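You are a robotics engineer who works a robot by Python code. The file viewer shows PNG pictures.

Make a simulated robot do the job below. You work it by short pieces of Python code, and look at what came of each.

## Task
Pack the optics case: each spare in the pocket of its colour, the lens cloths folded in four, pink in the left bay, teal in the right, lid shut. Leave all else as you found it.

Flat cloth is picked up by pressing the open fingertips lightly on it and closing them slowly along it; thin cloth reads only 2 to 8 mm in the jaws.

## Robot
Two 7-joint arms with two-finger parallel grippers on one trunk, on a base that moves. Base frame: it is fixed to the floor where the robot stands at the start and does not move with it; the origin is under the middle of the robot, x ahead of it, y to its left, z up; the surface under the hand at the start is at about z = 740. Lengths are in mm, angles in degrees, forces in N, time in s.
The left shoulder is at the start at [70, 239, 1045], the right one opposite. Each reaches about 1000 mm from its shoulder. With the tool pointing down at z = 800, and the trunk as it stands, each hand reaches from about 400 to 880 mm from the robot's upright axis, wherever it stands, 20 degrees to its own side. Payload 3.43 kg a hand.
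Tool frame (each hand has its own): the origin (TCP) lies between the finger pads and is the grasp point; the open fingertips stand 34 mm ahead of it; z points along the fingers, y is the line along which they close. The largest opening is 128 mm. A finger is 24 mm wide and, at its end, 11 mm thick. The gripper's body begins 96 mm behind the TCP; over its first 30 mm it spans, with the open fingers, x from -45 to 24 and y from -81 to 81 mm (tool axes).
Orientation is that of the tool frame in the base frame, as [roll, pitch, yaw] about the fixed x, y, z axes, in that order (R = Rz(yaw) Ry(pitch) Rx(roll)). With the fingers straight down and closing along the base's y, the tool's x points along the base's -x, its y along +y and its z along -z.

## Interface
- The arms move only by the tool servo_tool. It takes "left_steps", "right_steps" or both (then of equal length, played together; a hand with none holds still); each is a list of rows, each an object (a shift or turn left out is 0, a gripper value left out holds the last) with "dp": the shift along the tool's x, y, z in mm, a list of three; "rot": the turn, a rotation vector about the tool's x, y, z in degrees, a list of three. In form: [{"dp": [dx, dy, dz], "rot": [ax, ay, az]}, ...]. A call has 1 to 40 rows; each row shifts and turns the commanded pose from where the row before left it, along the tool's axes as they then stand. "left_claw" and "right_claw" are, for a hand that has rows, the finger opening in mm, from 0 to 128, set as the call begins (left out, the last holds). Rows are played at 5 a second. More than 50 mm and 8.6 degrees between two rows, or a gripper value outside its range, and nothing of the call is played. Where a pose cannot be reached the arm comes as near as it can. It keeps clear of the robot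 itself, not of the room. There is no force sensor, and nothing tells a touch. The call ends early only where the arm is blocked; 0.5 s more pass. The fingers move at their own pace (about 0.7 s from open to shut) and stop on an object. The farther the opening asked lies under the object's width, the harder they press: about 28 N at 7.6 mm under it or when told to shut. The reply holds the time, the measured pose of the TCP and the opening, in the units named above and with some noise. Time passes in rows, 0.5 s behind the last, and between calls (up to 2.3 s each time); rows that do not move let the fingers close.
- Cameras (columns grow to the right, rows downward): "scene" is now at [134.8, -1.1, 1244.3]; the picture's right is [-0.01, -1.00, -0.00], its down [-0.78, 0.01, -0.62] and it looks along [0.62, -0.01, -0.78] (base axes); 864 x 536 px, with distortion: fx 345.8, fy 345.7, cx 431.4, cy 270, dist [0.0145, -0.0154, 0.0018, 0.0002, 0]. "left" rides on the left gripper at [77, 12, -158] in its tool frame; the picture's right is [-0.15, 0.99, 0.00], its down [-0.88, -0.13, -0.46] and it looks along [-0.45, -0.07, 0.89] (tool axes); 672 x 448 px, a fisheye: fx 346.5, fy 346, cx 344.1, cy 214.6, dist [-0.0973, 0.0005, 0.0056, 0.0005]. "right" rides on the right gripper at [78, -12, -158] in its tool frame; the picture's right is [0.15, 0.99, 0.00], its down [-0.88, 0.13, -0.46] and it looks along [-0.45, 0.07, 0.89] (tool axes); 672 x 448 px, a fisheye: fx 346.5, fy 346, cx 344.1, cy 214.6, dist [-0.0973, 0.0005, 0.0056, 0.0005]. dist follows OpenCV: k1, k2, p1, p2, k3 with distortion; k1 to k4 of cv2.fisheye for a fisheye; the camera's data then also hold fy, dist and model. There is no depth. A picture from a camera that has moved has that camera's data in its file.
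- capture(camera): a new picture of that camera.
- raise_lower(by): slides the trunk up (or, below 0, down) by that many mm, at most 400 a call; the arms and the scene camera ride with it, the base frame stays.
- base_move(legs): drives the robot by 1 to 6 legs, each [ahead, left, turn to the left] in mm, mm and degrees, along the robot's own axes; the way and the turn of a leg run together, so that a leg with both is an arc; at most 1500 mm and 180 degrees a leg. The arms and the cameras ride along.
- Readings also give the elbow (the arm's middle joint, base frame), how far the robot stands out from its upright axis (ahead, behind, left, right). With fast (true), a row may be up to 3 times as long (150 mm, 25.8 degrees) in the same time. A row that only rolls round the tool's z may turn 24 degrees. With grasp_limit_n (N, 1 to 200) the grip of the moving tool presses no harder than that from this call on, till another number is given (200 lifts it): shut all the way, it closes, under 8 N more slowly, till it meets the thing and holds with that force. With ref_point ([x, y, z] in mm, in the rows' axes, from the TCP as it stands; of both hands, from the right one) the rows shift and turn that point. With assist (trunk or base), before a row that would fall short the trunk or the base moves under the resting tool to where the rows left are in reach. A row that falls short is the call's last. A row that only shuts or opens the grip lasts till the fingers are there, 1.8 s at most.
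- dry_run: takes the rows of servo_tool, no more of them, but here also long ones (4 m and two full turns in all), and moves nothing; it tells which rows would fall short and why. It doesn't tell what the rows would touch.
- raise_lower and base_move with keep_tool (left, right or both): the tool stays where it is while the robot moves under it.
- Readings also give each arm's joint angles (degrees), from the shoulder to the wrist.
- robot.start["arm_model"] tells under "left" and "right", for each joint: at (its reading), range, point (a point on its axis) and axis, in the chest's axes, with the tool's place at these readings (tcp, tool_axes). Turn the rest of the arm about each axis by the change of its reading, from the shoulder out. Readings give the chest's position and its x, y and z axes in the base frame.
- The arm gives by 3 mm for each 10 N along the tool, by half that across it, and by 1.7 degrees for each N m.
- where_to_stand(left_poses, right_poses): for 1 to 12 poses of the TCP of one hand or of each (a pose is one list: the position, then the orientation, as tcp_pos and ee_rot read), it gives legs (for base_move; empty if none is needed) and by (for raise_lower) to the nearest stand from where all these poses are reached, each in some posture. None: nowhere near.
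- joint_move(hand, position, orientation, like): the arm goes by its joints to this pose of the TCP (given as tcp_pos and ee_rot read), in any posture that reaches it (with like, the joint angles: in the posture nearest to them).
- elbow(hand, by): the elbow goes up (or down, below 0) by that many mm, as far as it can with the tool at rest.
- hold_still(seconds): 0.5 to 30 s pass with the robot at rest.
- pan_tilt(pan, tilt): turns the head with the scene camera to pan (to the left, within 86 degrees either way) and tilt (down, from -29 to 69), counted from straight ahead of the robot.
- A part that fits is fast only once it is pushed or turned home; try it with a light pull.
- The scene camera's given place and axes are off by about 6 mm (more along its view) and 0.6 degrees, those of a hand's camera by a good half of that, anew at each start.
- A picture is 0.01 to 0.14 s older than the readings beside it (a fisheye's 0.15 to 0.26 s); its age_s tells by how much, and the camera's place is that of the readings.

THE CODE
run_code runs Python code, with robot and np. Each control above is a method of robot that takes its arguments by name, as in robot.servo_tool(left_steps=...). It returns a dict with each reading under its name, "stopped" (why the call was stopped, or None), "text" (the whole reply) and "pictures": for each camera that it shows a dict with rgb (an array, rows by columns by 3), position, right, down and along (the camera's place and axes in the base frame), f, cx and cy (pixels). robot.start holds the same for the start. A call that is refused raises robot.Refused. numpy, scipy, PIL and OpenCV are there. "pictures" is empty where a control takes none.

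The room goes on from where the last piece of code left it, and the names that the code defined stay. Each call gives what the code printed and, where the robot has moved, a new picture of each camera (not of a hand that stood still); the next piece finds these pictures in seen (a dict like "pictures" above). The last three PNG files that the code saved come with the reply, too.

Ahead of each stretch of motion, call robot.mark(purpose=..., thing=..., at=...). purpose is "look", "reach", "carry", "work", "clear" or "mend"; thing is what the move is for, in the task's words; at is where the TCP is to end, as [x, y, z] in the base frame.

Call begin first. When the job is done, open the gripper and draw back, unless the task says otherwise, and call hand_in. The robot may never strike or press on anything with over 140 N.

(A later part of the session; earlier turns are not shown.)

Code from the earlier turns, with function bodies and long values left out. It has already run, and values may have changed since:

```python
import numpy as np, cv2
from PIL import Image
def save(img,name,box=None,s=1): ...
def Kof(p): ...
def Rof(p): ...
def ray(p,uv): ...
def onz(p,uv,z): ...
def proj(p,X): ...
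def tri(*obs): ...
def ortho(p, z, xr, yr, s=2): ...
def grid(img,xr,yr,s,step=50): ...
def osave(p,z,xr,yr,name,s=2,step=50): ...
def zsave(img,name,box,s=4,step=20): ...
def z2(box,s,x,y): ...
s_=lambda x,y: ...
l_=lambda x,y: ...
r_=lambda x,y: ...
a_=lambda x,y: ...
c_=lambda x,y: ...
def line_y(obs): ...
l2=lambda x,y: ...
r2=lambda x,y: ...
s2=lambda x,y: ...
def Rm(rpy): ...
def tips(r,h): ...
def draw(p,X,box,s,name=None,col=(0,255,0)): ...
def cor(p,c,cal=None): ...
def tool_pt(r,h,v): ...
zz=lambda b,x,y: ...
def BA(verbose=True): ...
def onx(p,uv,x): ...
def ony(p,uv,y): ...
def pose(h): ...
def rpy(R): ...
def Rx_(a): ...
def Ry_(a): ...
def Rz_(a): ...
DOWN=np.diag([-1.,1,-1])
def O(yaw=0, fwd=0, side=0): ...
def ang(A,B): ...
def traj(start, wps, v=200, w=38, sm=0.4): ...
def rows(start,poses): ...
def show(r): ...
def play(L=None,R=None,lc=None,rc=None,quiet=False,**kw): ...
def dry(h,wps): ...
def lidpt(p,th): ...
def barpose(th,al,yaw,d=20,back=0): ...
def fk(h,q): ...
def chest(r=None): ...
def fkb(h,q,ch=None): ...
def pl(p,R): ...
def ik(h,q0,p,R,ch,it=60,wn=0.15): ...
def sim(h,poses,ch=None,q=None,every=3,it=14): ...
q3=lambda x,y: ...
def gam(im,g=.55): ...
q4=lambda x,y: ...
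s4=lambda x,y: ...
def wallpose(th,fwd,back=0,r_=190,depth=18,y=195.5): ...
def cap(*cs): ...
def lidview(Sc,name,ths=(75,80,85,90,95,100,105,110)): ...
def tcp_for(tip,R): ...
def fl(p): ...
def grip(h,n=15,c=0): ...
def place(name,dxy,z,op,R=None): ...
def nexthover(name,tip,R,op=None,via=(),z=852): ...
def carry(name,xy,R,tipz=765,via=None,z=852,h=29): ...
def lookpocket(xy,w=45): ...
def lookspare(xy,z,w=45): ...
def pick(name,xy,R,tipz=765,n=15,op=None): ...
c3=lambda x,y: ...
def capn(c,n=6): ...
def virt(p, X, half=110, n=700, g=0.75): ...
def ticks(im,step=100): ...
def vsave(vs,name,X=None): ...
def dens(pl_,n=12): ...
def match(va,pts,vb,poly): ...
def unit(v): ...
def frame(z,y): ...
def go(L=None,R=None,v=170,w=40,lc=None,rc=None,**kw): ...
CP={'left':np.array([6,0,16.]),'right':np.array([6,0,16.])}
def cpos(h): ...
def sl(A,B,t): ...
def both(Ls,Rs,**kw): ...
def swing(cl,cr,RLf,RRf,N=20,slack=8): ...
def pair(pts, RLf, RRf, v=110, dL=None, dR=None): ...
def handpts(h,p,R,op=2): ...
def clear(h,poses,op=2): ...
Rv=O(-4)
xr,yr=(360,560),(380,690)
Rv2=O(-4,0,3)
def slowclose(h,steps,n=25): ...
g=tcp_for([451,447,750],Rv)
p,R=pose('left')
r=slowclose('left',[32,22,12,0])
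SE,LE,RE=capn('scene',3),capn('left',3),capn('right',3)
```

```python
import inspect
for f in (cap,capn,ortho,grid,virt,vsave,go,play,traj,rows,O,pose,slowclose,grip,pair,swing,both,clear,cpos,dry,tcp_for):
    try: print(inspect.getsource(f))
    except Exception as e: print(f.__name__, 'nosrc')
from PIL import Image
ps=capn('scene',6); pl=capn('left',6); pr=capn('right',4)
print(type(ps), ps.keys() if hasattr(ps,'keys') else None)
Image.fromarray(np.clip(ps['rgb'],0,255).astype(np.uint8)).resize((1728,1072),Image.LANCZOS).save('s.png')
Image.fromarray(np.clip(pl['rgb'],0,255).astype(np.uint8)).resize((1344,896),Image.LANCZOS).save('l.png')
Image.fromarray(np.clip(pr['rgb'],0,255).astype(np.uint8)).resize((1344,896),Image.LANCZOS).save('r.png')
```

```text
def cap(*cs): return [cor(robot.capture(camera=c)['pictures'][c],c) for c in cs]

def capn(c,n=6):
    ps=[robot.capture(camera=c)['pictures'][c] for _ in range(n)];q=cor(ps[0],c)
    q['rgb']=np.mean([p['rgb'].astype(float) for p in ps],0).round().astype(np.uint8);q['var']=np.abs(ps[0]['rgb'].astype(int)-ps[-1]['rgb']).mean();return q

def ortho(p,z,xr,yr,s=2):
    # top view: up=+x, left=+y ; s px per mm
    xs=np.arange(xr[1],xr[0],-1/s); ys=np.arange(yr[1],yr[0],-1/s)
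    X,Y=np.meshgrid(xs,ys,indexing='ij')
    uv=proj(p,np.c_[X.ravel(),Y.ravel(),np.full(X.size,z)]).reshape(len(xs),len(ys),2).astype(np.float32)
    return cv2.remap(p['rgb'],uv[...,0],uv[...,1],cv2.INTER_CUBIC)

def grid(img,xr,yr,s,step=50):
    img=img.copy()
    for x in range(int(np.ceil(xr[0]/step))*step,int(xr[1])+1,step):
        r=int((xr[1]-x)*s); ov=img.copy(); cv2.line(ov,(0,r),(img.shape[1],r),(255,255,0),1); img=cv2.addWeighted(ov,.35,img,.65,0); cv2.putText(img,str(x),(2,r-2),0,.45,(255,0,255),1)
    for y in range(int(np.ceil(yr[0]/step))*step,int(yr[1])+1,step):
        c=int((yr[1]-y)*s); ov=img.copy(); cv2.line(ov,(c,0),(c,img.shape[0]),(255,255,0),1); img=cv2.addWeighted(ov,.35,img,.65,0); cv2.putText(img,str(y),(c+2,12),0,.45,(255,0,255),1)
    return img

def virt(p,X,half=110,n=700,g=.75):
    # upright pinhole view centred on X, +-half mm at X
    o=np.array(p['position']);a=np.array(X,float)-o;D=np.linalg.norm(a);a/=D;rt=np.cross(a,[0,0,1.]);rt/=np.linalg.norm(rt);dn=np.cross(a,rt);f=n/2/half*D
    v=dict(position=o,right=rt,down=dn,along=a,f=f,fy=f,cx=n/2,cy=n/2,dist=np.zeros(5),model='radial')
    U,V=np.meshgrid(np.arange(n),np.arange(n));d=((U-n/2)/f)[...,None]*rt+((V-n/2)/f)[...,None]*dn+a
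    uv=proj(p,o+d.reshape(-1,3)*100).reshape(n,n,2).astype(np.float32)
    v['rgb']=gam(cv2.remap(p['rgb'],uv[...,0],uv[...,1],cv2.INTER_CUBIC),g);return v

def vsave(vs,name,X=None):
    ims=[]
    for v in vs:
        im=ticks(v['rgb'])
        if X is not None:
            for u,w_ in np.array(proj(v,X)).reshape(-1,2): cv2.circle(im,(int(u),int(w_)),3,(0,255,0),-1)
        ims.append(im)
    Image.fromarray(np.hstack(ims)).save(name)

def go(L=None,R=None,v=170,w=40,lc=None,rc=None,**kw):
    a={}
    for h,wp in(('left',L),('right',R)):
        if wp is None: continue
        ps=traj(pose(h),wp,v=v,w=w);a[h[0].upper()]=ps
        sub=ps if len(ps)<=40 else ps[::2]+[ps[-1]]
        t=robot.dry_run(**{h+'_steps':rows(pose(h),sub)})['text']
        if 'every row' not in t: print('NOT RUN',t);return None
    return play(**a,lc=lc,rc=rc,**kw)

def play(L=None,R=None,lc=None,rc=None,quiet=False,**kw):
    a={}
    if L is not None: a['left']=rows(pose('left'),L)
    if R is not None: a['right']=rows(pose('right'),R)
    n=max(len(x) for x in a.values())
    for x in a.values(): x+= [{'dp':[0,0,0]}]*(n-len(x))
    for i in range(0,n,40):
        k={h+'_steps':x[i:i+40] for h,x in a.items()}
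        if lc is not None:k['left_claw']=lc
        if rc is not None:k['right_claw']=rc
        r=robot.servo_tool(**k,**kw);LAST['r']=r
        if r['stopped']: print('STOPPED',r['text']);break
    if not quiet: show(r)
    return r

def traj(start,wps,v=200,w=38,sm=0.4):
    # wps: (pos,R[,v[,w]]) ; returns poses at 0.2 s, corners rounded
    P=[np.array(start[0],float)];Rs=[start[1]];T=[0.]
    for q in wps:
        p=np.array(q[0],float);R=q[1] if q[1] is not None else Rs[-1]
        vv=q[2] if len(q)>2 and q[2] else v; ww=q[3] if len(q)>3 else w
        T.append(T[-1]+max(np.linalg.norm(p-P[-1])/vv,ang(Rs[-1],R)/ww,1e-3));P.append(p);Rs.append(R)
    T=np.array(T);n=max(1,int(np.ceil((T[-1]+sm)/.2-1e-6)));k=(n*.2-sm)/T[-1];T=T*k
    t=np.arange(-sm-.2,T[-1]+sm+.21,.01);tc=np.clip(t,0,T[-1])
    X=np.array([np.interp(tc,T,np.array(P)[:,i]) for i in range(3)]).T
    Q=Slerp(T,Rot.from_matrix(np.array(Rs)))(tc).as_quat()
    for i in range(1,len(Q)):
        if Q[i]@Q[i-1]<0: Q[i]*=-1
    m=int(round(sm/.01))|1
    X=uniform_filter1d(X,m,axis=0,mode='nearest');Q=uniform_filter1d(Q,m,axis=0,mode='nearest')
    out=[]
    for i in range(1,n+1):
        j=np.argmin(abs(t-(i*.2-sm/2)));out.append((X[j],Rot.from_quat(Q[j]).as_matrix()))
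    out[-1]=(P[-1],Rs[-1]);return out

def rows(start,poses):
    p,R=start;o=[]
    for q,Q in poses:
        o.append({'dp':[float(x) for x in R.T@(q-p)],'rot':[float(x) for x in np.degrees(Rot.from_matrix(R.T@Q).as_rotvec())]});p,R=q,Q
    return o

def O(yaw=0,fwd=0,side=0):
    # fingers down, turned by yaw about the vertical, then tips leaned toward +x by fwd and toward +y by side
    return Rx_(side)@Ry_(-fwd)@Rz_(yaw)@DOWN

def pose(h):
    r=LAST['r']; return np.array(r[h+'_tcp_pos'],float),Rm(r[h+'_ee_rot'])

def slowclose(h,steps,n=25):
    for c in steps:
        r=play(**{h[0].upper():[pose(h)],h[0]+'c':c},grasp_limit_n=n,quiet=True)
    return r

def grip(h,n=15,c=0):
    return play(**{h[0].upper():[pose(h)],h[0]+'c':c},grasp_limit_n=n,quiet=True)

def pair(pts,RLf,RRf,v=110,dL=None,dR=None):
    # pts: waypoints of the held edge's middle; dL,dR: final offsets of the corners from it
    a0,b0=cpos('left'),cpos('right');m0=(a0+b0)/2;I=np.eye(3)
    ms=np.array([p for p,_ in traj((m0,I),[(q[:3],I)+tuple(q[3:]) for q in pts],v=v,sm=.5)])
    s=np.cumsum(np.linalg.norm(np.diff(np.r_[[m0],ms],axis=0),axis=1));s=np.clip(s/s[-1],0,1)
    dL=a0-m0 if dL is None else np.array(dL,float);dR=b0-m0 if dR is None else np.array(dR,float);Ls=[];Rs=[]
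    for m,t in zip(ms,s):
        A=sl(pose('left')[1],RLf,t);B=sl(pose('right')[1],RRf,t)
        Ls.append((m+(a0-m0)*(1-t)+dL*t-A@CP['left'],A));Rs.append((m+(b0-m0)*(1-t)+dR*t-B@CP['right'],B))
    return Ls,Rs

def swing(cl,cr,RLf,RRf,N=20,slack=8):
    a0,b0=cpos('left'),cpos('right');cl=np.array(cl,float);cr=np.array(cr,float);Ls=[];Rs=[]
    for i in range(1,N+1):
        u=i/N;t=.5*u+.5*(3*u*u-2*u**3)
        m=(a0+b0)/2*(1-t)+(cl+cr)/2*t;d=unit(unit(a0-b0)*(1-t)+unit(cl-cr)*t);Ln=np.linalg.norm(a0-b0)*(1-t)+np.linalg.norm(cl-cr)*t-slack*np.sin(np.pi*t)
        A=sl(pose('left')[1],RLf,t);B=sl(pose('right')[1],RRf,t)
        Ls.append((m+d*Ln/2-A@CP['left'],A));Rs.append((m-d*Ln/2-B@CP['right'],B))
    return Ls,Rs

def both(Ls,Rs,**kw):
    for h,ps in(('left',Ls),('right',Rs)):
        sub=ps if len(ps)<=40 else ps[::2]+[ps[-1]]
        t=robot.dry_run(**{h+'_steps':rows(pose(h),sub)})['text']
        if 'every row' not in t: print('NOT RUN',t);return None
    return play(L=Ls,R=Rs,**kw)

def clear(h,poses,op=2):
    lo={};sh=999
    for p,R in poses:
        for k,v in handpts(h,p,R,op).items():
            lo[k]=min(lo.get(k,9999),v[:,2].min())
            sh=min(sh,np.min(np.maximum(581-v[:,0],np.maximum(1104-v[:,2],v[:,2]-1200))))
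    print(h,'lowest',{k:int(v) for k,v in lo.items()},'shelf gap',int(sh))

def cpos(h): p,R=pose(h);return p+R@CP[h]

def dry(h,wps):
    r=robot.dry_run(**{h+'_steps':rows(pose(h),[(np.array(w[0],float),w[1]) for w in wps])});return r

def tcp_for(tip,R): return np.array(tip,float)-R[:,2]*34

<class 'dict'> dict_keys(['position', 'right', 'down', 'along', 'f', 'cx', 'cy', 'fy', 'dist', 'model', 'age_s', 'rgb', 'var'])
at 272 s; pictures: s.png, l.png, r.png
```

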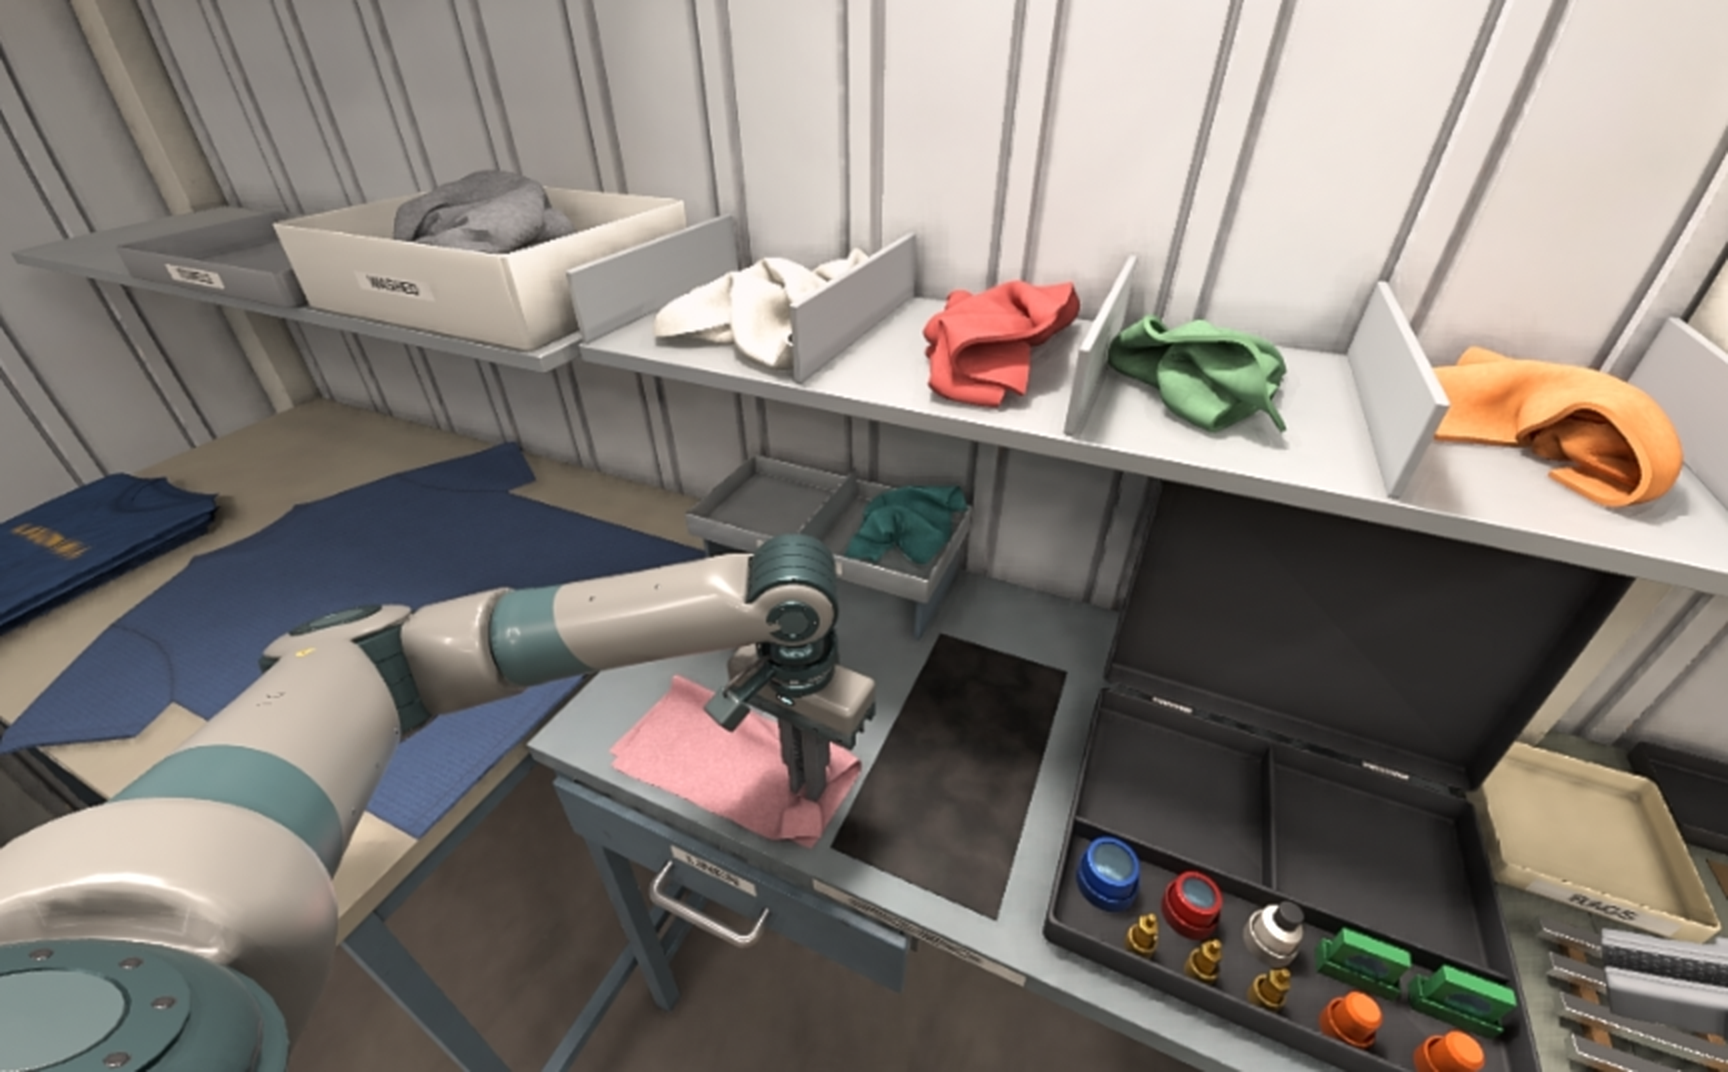

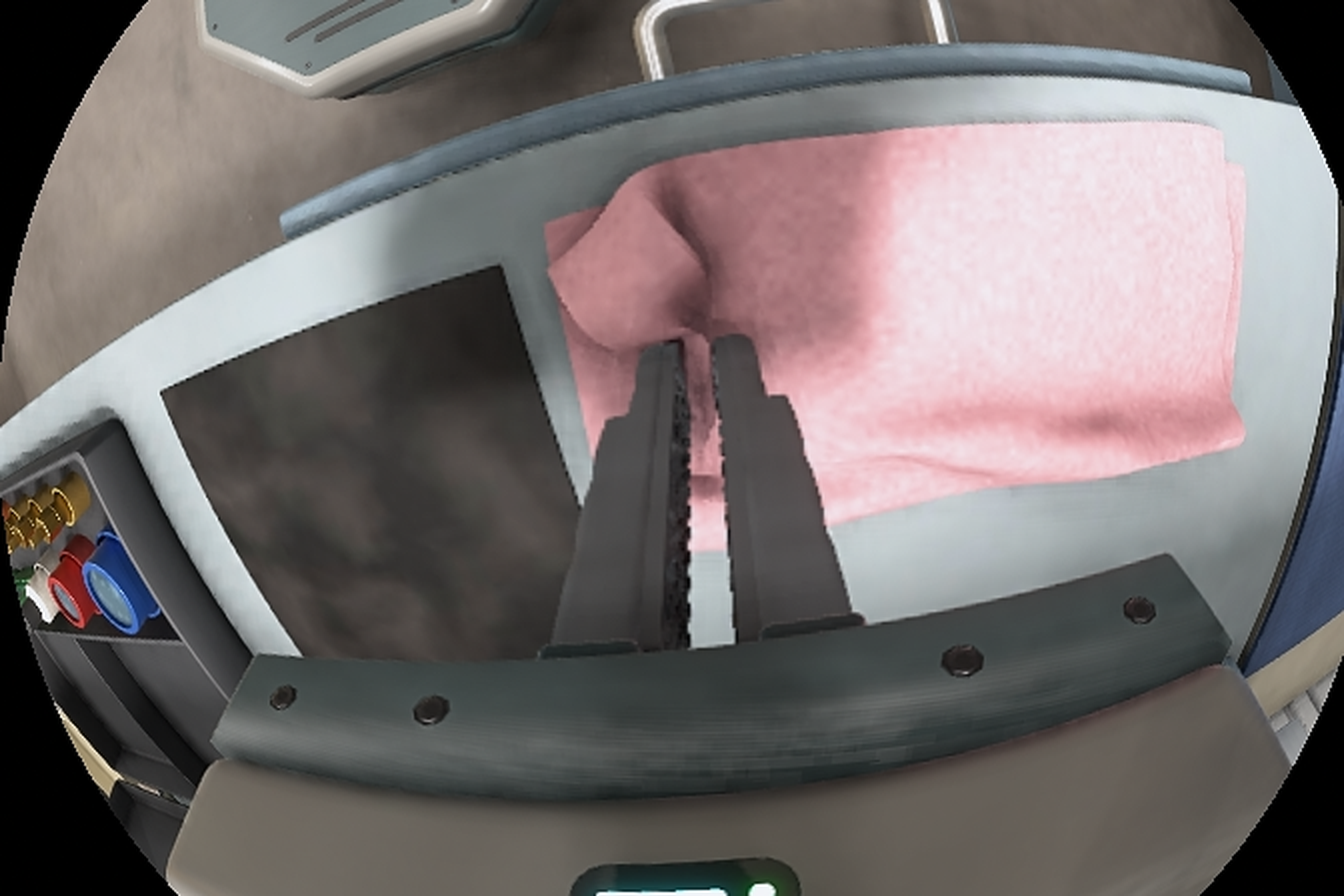

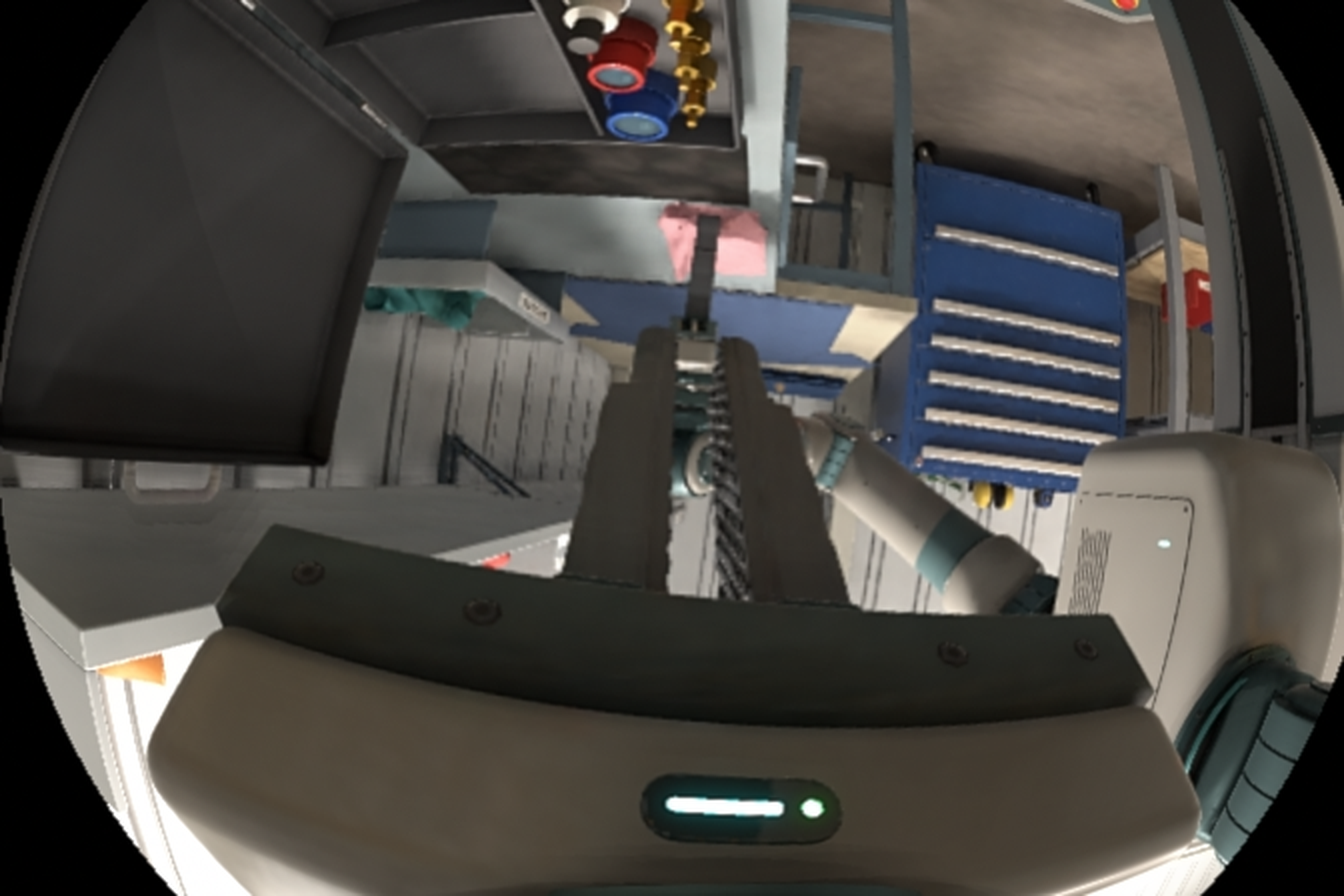

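```python
ps=capn('scene',10); pl=capn('left',10); pr=capn('right',10)
X=[455,450,745]
vsave([virt(ps,X,90,640,.9),virt(pl,X,90,640,.9),virt(pr,X,90,640,.9)],'a.png')
o1=grid(ortho(ps,743,(350,600),(370,720),3),(350,600),(370,720),3)
o2=grid(ortho(pl,743,(350,600),(370,720),3),(350,600),(370,720),3)
Image.fromarray(o1).save('b.png');Image.fromarray(o2).save('c.png')
```

```text
at 272 s; pictures: a.png, b.png, c.png
```

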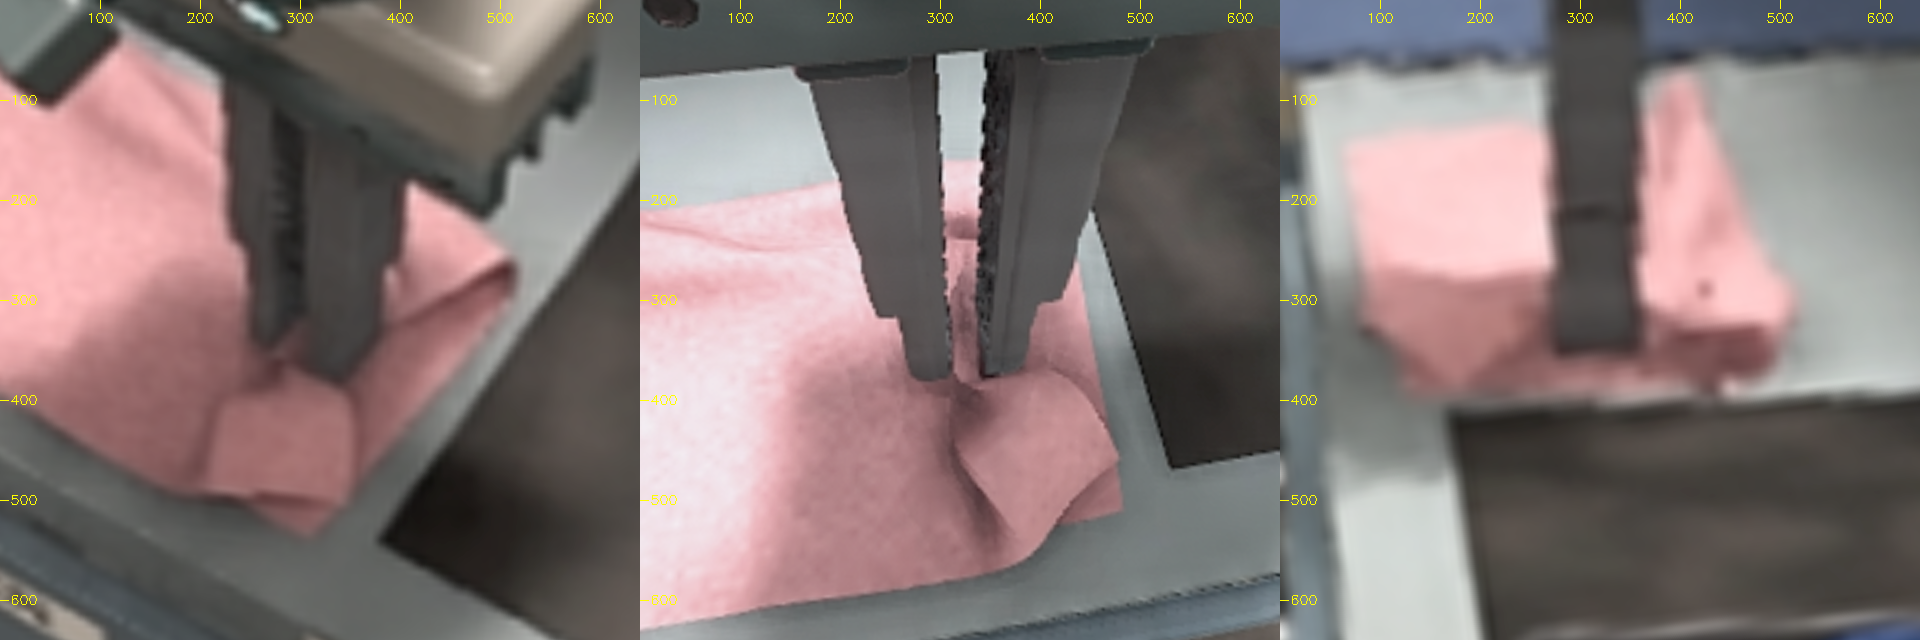

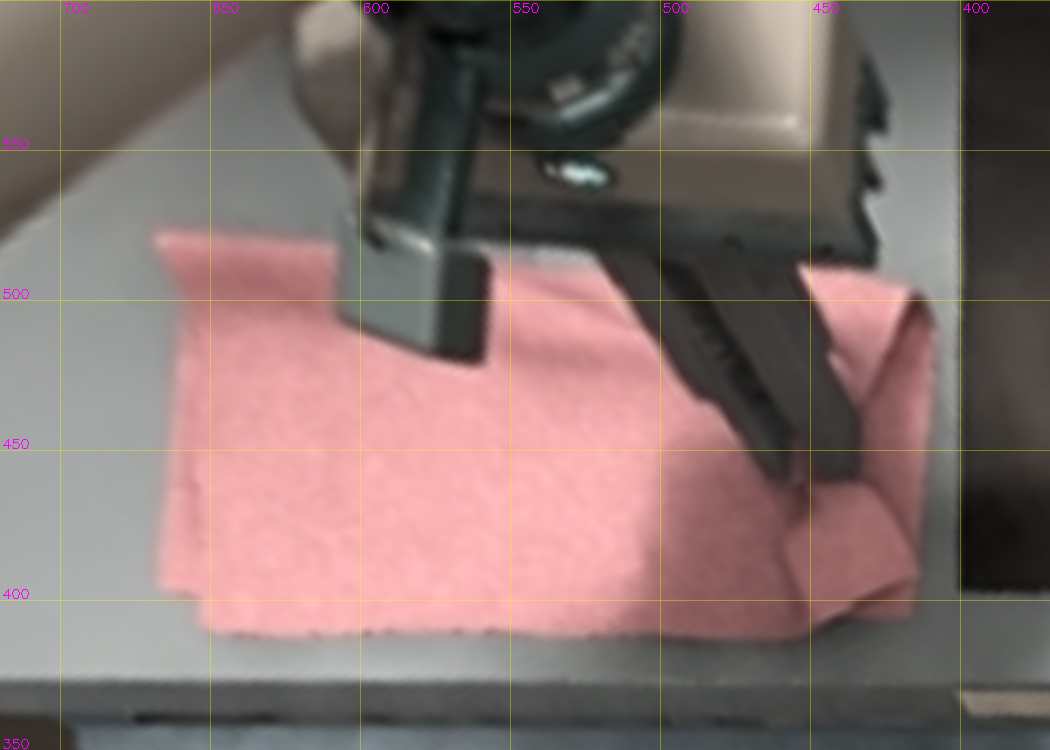

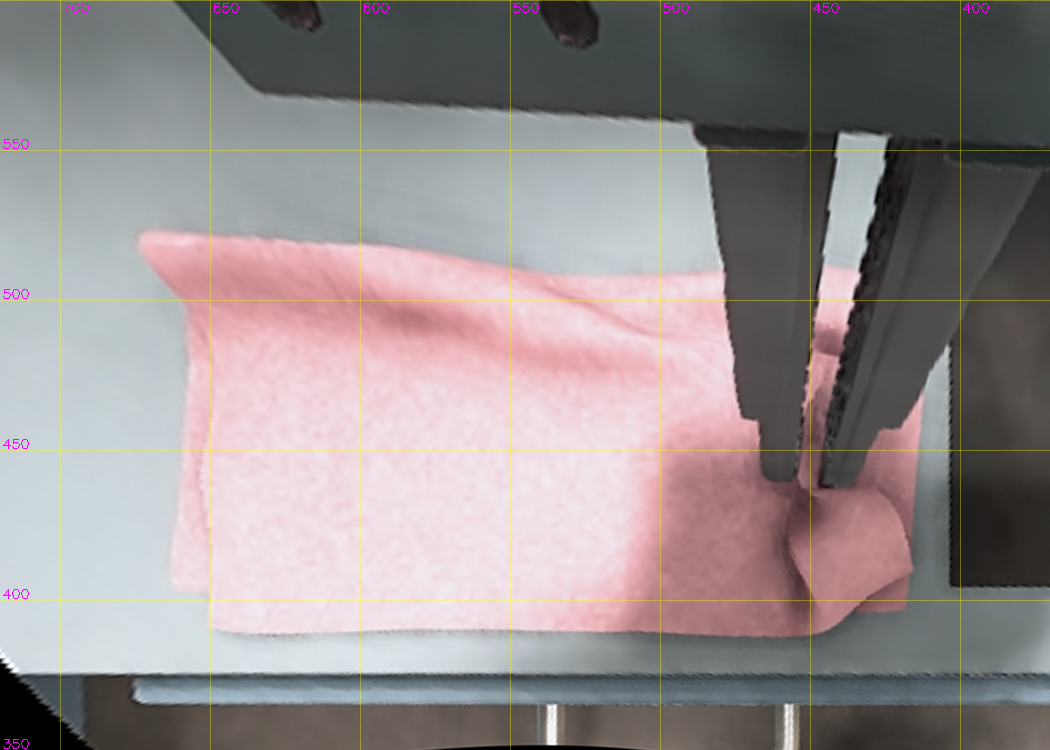

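```python
def OF(yaw,side,fwd=0): return Ry_(-fwd)@Rx_(side)@Rz_(yaw)@DOWN
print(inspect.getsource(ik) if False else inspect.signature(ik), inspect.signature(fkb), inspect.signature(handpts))
for h in('left','right'):
    m=robot.start['arm_model'][h]
    print(h,[j['range'] for j in (m['joints'] if 'joints' in m else m)] if isinstance(m,(dict,list)) else m)
print(CP)
def atc(h,c,R): return (np.array(c,float)-R@CP[h],R)
Lw=[(tcp_for([495,425,790],OF(-90,25)),OF(-90,25)),(tcp_for([495,430,748],OF(-90,25)),OF(-90,25)),atc('left',[450,430,880],OF(-90,0)),atc('left',[480,400,1030],OF(-90,-35,45)),atc('left',[530,160,1040],OF(-90,-35,60)),atc('left',[530,160,985],OF(-90,-35,65)),atc('left',[640,160,950],OF(-90,-35,68)),atc('left',[675,160,880],OF(-90,-35,62)),atc('left',[620,160,840],OF(-90,-35,52)),atc('left',[540,160,780],OF(-90,-35,42))]
print(dry('left',Lw)['text']);clear('left',Lw,4)
for yw in(-90,90):
    Rw=[atc('right',[430,300,880],OF(0,65)),atc('right',[430,380,800],OF(yw,65)),atc('right',[430,425,790],OF(yw,65)),atc('right',[480,300,1030],OF(yw,5,45)),atc('right',[530,60,1040],OF(yw,5,60)),atc('right',[530,60,985],OF(yw,5,65)),atc('right',[640,60,950],OF(yw,5,68)),atc('right',[675,60,880],OF(yw,5,62)),atc('right',[620,60,840],OF(yw,5,52)),atc('right',[540,60,780],OF(yw,5,42))]
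    if yw==90: Rw=Rw[1:]
    print(yw,dry('right',Rw)['text']);clear('right',Rw,4)
```

```text
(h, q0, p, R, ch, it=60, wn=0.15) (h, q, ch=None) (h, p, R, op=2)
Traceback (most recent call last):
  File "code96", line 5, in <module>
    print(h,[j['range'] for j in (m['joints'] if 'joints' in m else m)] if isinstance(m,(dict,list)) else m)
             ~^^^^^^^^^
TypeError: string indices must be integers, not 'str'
at 272 s; pictures: none, as the robot has not moved
```

```python
print(robot.start['arm_model']['right'])
print(CP)
def atc(h,c,R): return (np.array(c,float)-R@CP[h],R)
Lw=[(tcp_for([495,425,790],OF(-90,25)),OF(-90,25)),(tcp_for([495,430,748],OF(-90,25)),OF(-90,25)),atc('left',[450,430,880],OF(-90,0)),atc('left',[480,400,1030],OF(-90,-35,45)),atc('left',[530,160,1040],OF(-90,-35,60)),atc('left',[530,160,985],OF(-90,-35,65)),atc('left',[640,160,950],OF(-90,-35,68)),atc('left',[675,160,880],OF(-90,-35,62)),atc('left',[620,160,840],OF(-90,-35,52)),atc('left',[540,160,780],OF(-90,-35,42))]
print(dry('left',Lw)['text']);clear('left',Lw,4)
for yw in(-90,90):
    Rw=[atc('right',[430,300,880],OF(0,65)),atc('right',[430,380,800],OF(yw,65)),atc('right',[430,425,790],OF(yw,65)),atc('right',[480,300,1030],OF(yw,5,45)),atc('right',[530,60,1040],OF(yw,5,60)),atc('right',[530,60,985],OF(yw,5,65)),atc('right',[640,60,950],OF(yw,5,68)),atc('right',[675,60,880],OF(yw,5,62)),atc('right',[620,60,840],OF(yw,5,52)),atc('right',[540,60,780],OF(yw,5,42))]
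    if yw==90: Rw=Rw[1:]
    print(yw,dry('right',Rw)['text']);clear('right',Rw,4)
```

```text
{'at': [102.31, 42.48, -69.58, 103.36, -73.29, 115.19, -113.73], 'range': [[-66.0, 170.0], [-23.0, 147.0], [-147.0, 147.0], [2.0, 144.0], [-164.0, 164.0], [-115.0, 115.0], [-172.0, 172.0]], 'point': [[65.6, -163.1, 0.7], [65.6, -239.3, 0.7], [158.1, -326.1, 21.3], [391.6, -506.0, 85.0], [457.5, -433.0, 139.8], [540.1, -243.3, 237.7], [540.5, -243.4, 182.7]], 'axis': [[0.0, -1.0, 0.0002], [0.2173, -0.0002, -0.9761], [0.7199, -0.6753, 0.1604], [-0.4336, -0.2572, 0.8636], [0.3609, 0.8286, 0.428], [-0.9155, 0.4023, -0.007], [0.0075, -0.0004, -1.0]], 'slides': [False, False, False, False, False, False, False], 'tcp': [541.8, -243.4, 1.7], 'tool_axes': [[-1.0, -0.0002, -0.0075], [-0.0002, 1.0, -0.0004], [0.0075, -0.0004, -1.0]]}
{'left': array([ 6.,  0., 16.]), 'right': array([ 6.,  0., 16.])}
every row is in reach
left lowest {'tip': 742, 'step': 778, 'body': 795, 'cam': 831, 'wrist': 887} shelf gap 46
-90 right hand would fall short: row 4, 5, 6 (row 4: joint 6, 7 at its end (1 is at the shoulder); short by 69.0 mm and 18.0 degrees; another posture of the arm reaches the last pose; with assist the robot looks for a place from which the rows are in reach)
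right lowest {'tip': 757, 'step': 783, 'body': 789, 'cam': 879, 'wrist': 843} shelf gap 50
90 right hand would fall short: row 4, 5 (row 4: joint 4 at its end (1 is at the shoulder); short by 6.0 mm and 0.0 degrees; another posture of the arm reaches the last pose; with assist the robot looks for a place from which the rows are in reach)
right lowest {'tip': 758, 'step': 784, 'body': 817, 'cam': 772, 'wrist': 853} shelf gap 49
at 272 s; pictures: scene
```

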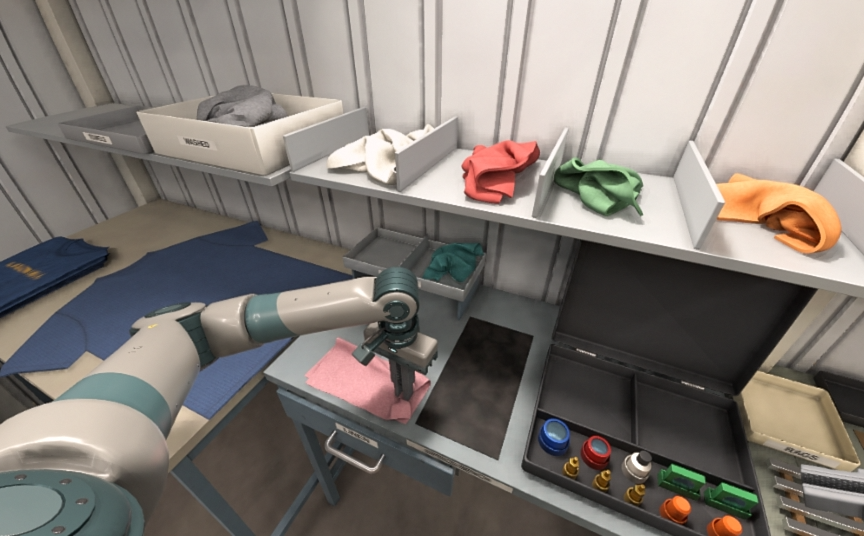

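```python
p,R=pose('left')
robot.mark(purpose='mend',thing='pink lens cloth',at=[490,415,830])
p0=np.array([451,449,775.8]);R0=O(-4)
for c,dy in((20,-1),(33,-3),(48,-5)):
    r=play(L=[(p0+[0,dy,0],R0)],lc=c,quiet=True)
show(r)
pl=capn('left',4);ps=capn('scene',6)
o1=grid(ortho(ps,743,(350,600),(370,720),2.5),(350,600),(370,720),2.5)
o2=grid(ortho(pl,743,(350,600),(370,720),2.5),(350,600),(370,720),2.5)
Image.fromarray(np.hstack([o1,o2])).save('b.png')
```

```text
left [451.1, 443.0, 775.2] [-180.0, 0.0, 176.0] open 48.4 q [49.2, 48.9, -60.0, 119.5, 66.1, -99.7, 57.7] elb [264.2, 727.4, 970.2]
right [382.9, -92.4, 999.3] [-179.9, 60.2, -100.3] open 11.4 q [81.5, 88.1, -87.9, 128.5, 137.2, -44.6, -64.0] elb [65.7, -485.5, 1148.9]
t 273.9 base [-45.5, 176.6, -0.1] chest [-43.7, 179.6, 1154.6] stopped None
at 274 s; pictures: scene, left, b.png
```

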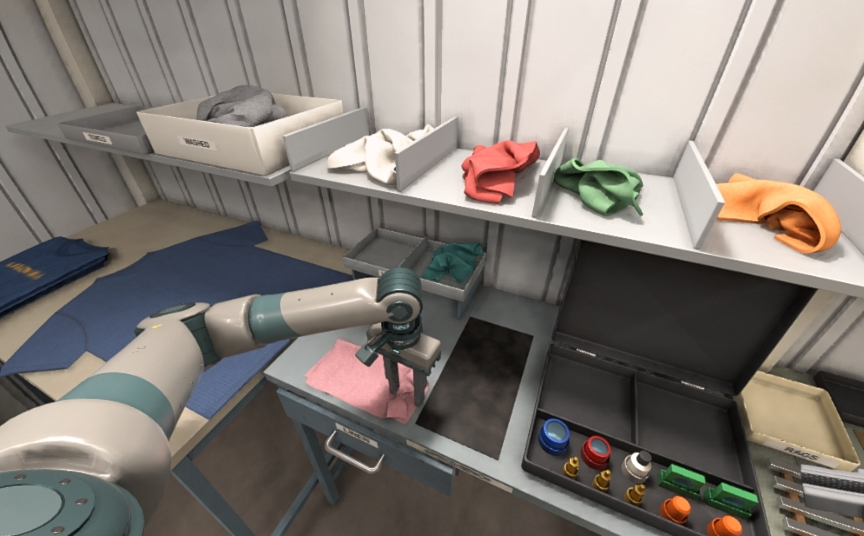

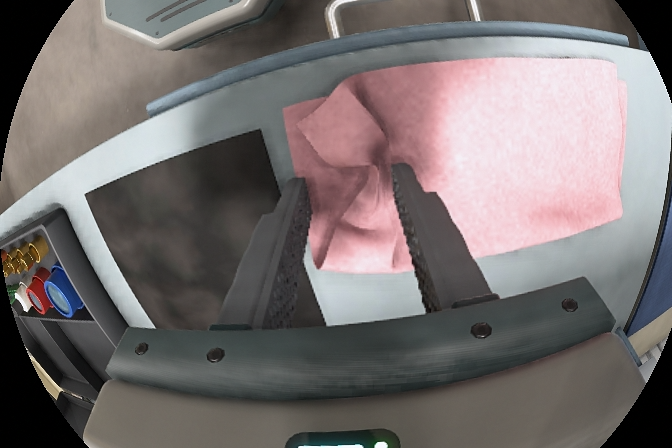

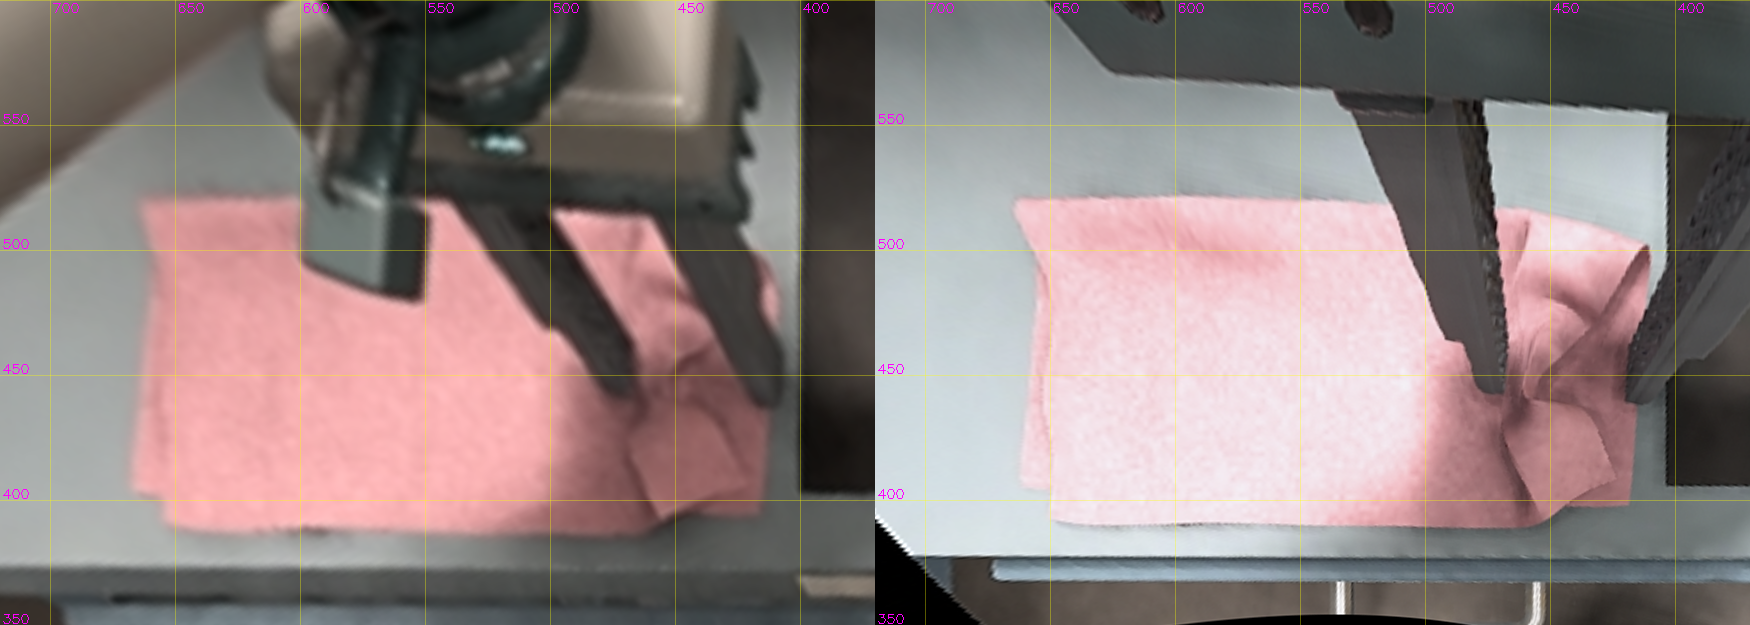

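```python
robot.mark(purpose='mend',thing='pink lens cloth',at=[455,440,815])
r=go(L=[([451,443,795],O(-4)),([455,440,815],O(-8))],v=80)
pl=capn('left',4);ps=capn('scene',8);pr=capn('right',8)
X=[455,450,745]
vsave([virt(ps,X,90,640,.9),virt(pl,X,90,640,.9),virt(pr,X,90,640,.9)],'a.png')
o1=grid(ortho(ps,743,(350,600),(370,720),2.5),(350,600),(370,720),2.5)
o2=grid(ortho(pl,743,(350,600),(370,720),2.5),(350,600),(370,720),2.5)
Image.fromarray(np.hstack([o1,o2])).save('b.png')
```

```text
left [455.2, 440.1, 814.2] [-179.6, 0.3, 172.2] open 48.5 q [52.7, 49.0, -58.4, 121.3, 70.4, -102.7, 55.7] elb [275.3, 723.9, 985.5]
right [383.1, -92.3, 999.3] [-179.9, 60.2, -100.3] open 11.4 q [81.5, 88.2, -87.9, 128.6, 137.2, -44.6, -64.0] elb [64.8, -483.8, 1151.4]
t 275.3 base [-45.5, 176.7, -0.1] chest [-43.1, 179.8, 1154.6] stopped None
at 275 s; pictures: scene, left, a.png, b.png
```

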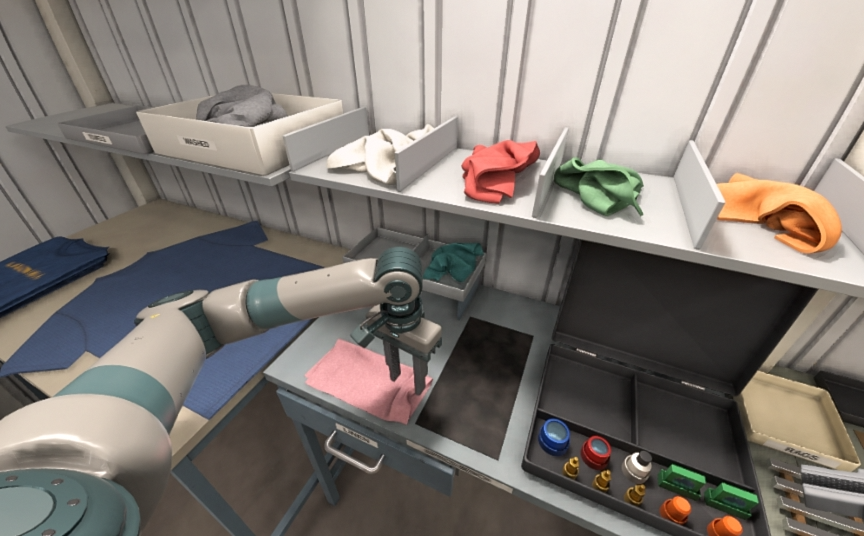

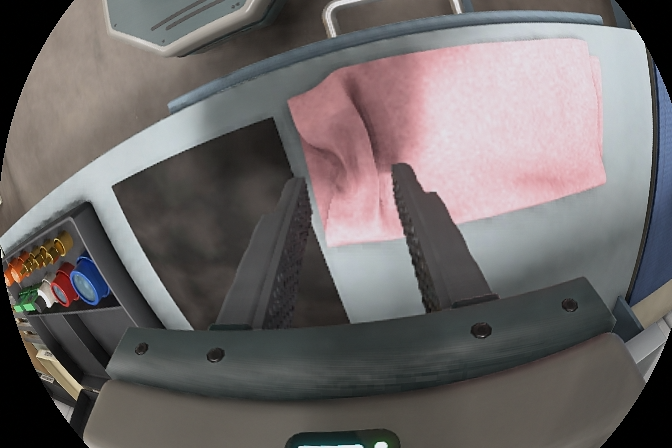

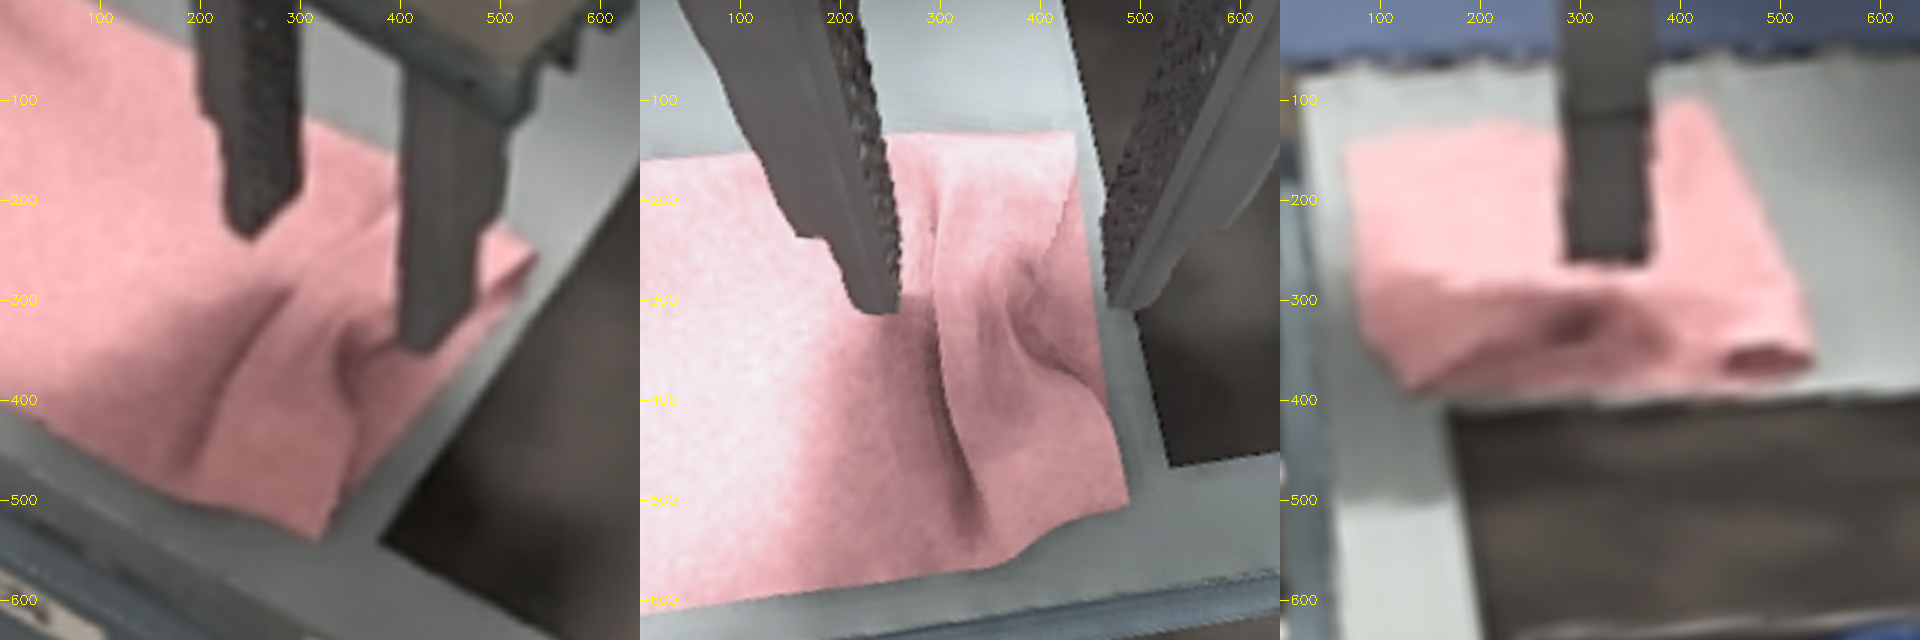

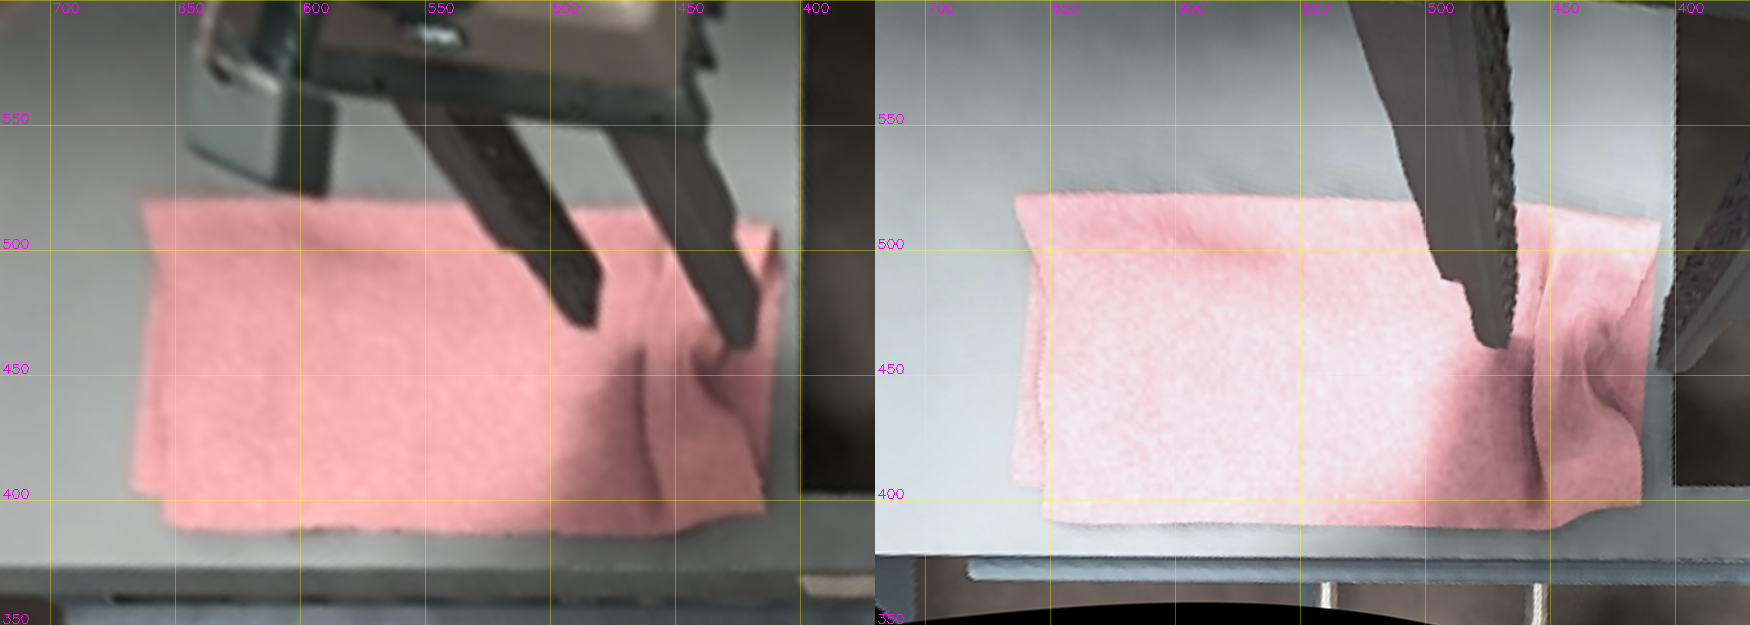

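```python
RL=OF(-92,18)
tipc=np.array([497,426,744.8])
Lw=[(tcp_for(tipc-RL[:,2]*28,RL),RL)]
RR=OF(90,62)
Rw=[atc('right',[425,215,895],RR)]
clear('left',traj(pose('left'),Lw),34);clear('right',traj(pose('right'),Rw),50)
robot.mark(purpose='reach',thing='pink lens cloth',at=fl(tcp_for(tipc,RL)))
r=go(L=Lw,R=Rw,v=160,w=40,lc=34,rc=50)
pl=capn('left',6);ps=capn('scene',8);pr=capn('right',8)
X=[495,420,748]
vs=[virt(ps,X,60,640,.9),virt(pl,X,60,640,.9),virt(pr,X,60,640,.9)]
vsave(vs,'a.png',[[508,409,747],[514,414,741],[480,414,741]])
```

```text
left lowest {'tip': 767, 'step': 808, 'body': 880, 'cam': 958, 'wrist': 980} shelf gap 49
right lowest {'tip': 881, 'step': 901, 'body': 929, 'cam': 887, 'wrist': 970} shelf gap 97
left [497.5, 406.9, 802.0] [-179.1, -17.9, 87.9] open 34.6 q [75.9, 36.7, -90.8, 110.7, 71.4, -102.9, -17.5] elb [375.5, 646.2, 1064.2]
right [426.1, 203.9, 908.5] [179.8, 61.9, -89.7] open 49.7 q [86.2, 41.7, -108.6, 123.9, 97.5, -13.4, -24.4] elb [362.3, -318.8, 1119.6]
t 279.1 base [-45.5, 176.7, -0.1] chest [-42.5, 180.7, 1153.0] stopped None
at 279 s; pictures: scene, right, left, a.png
```

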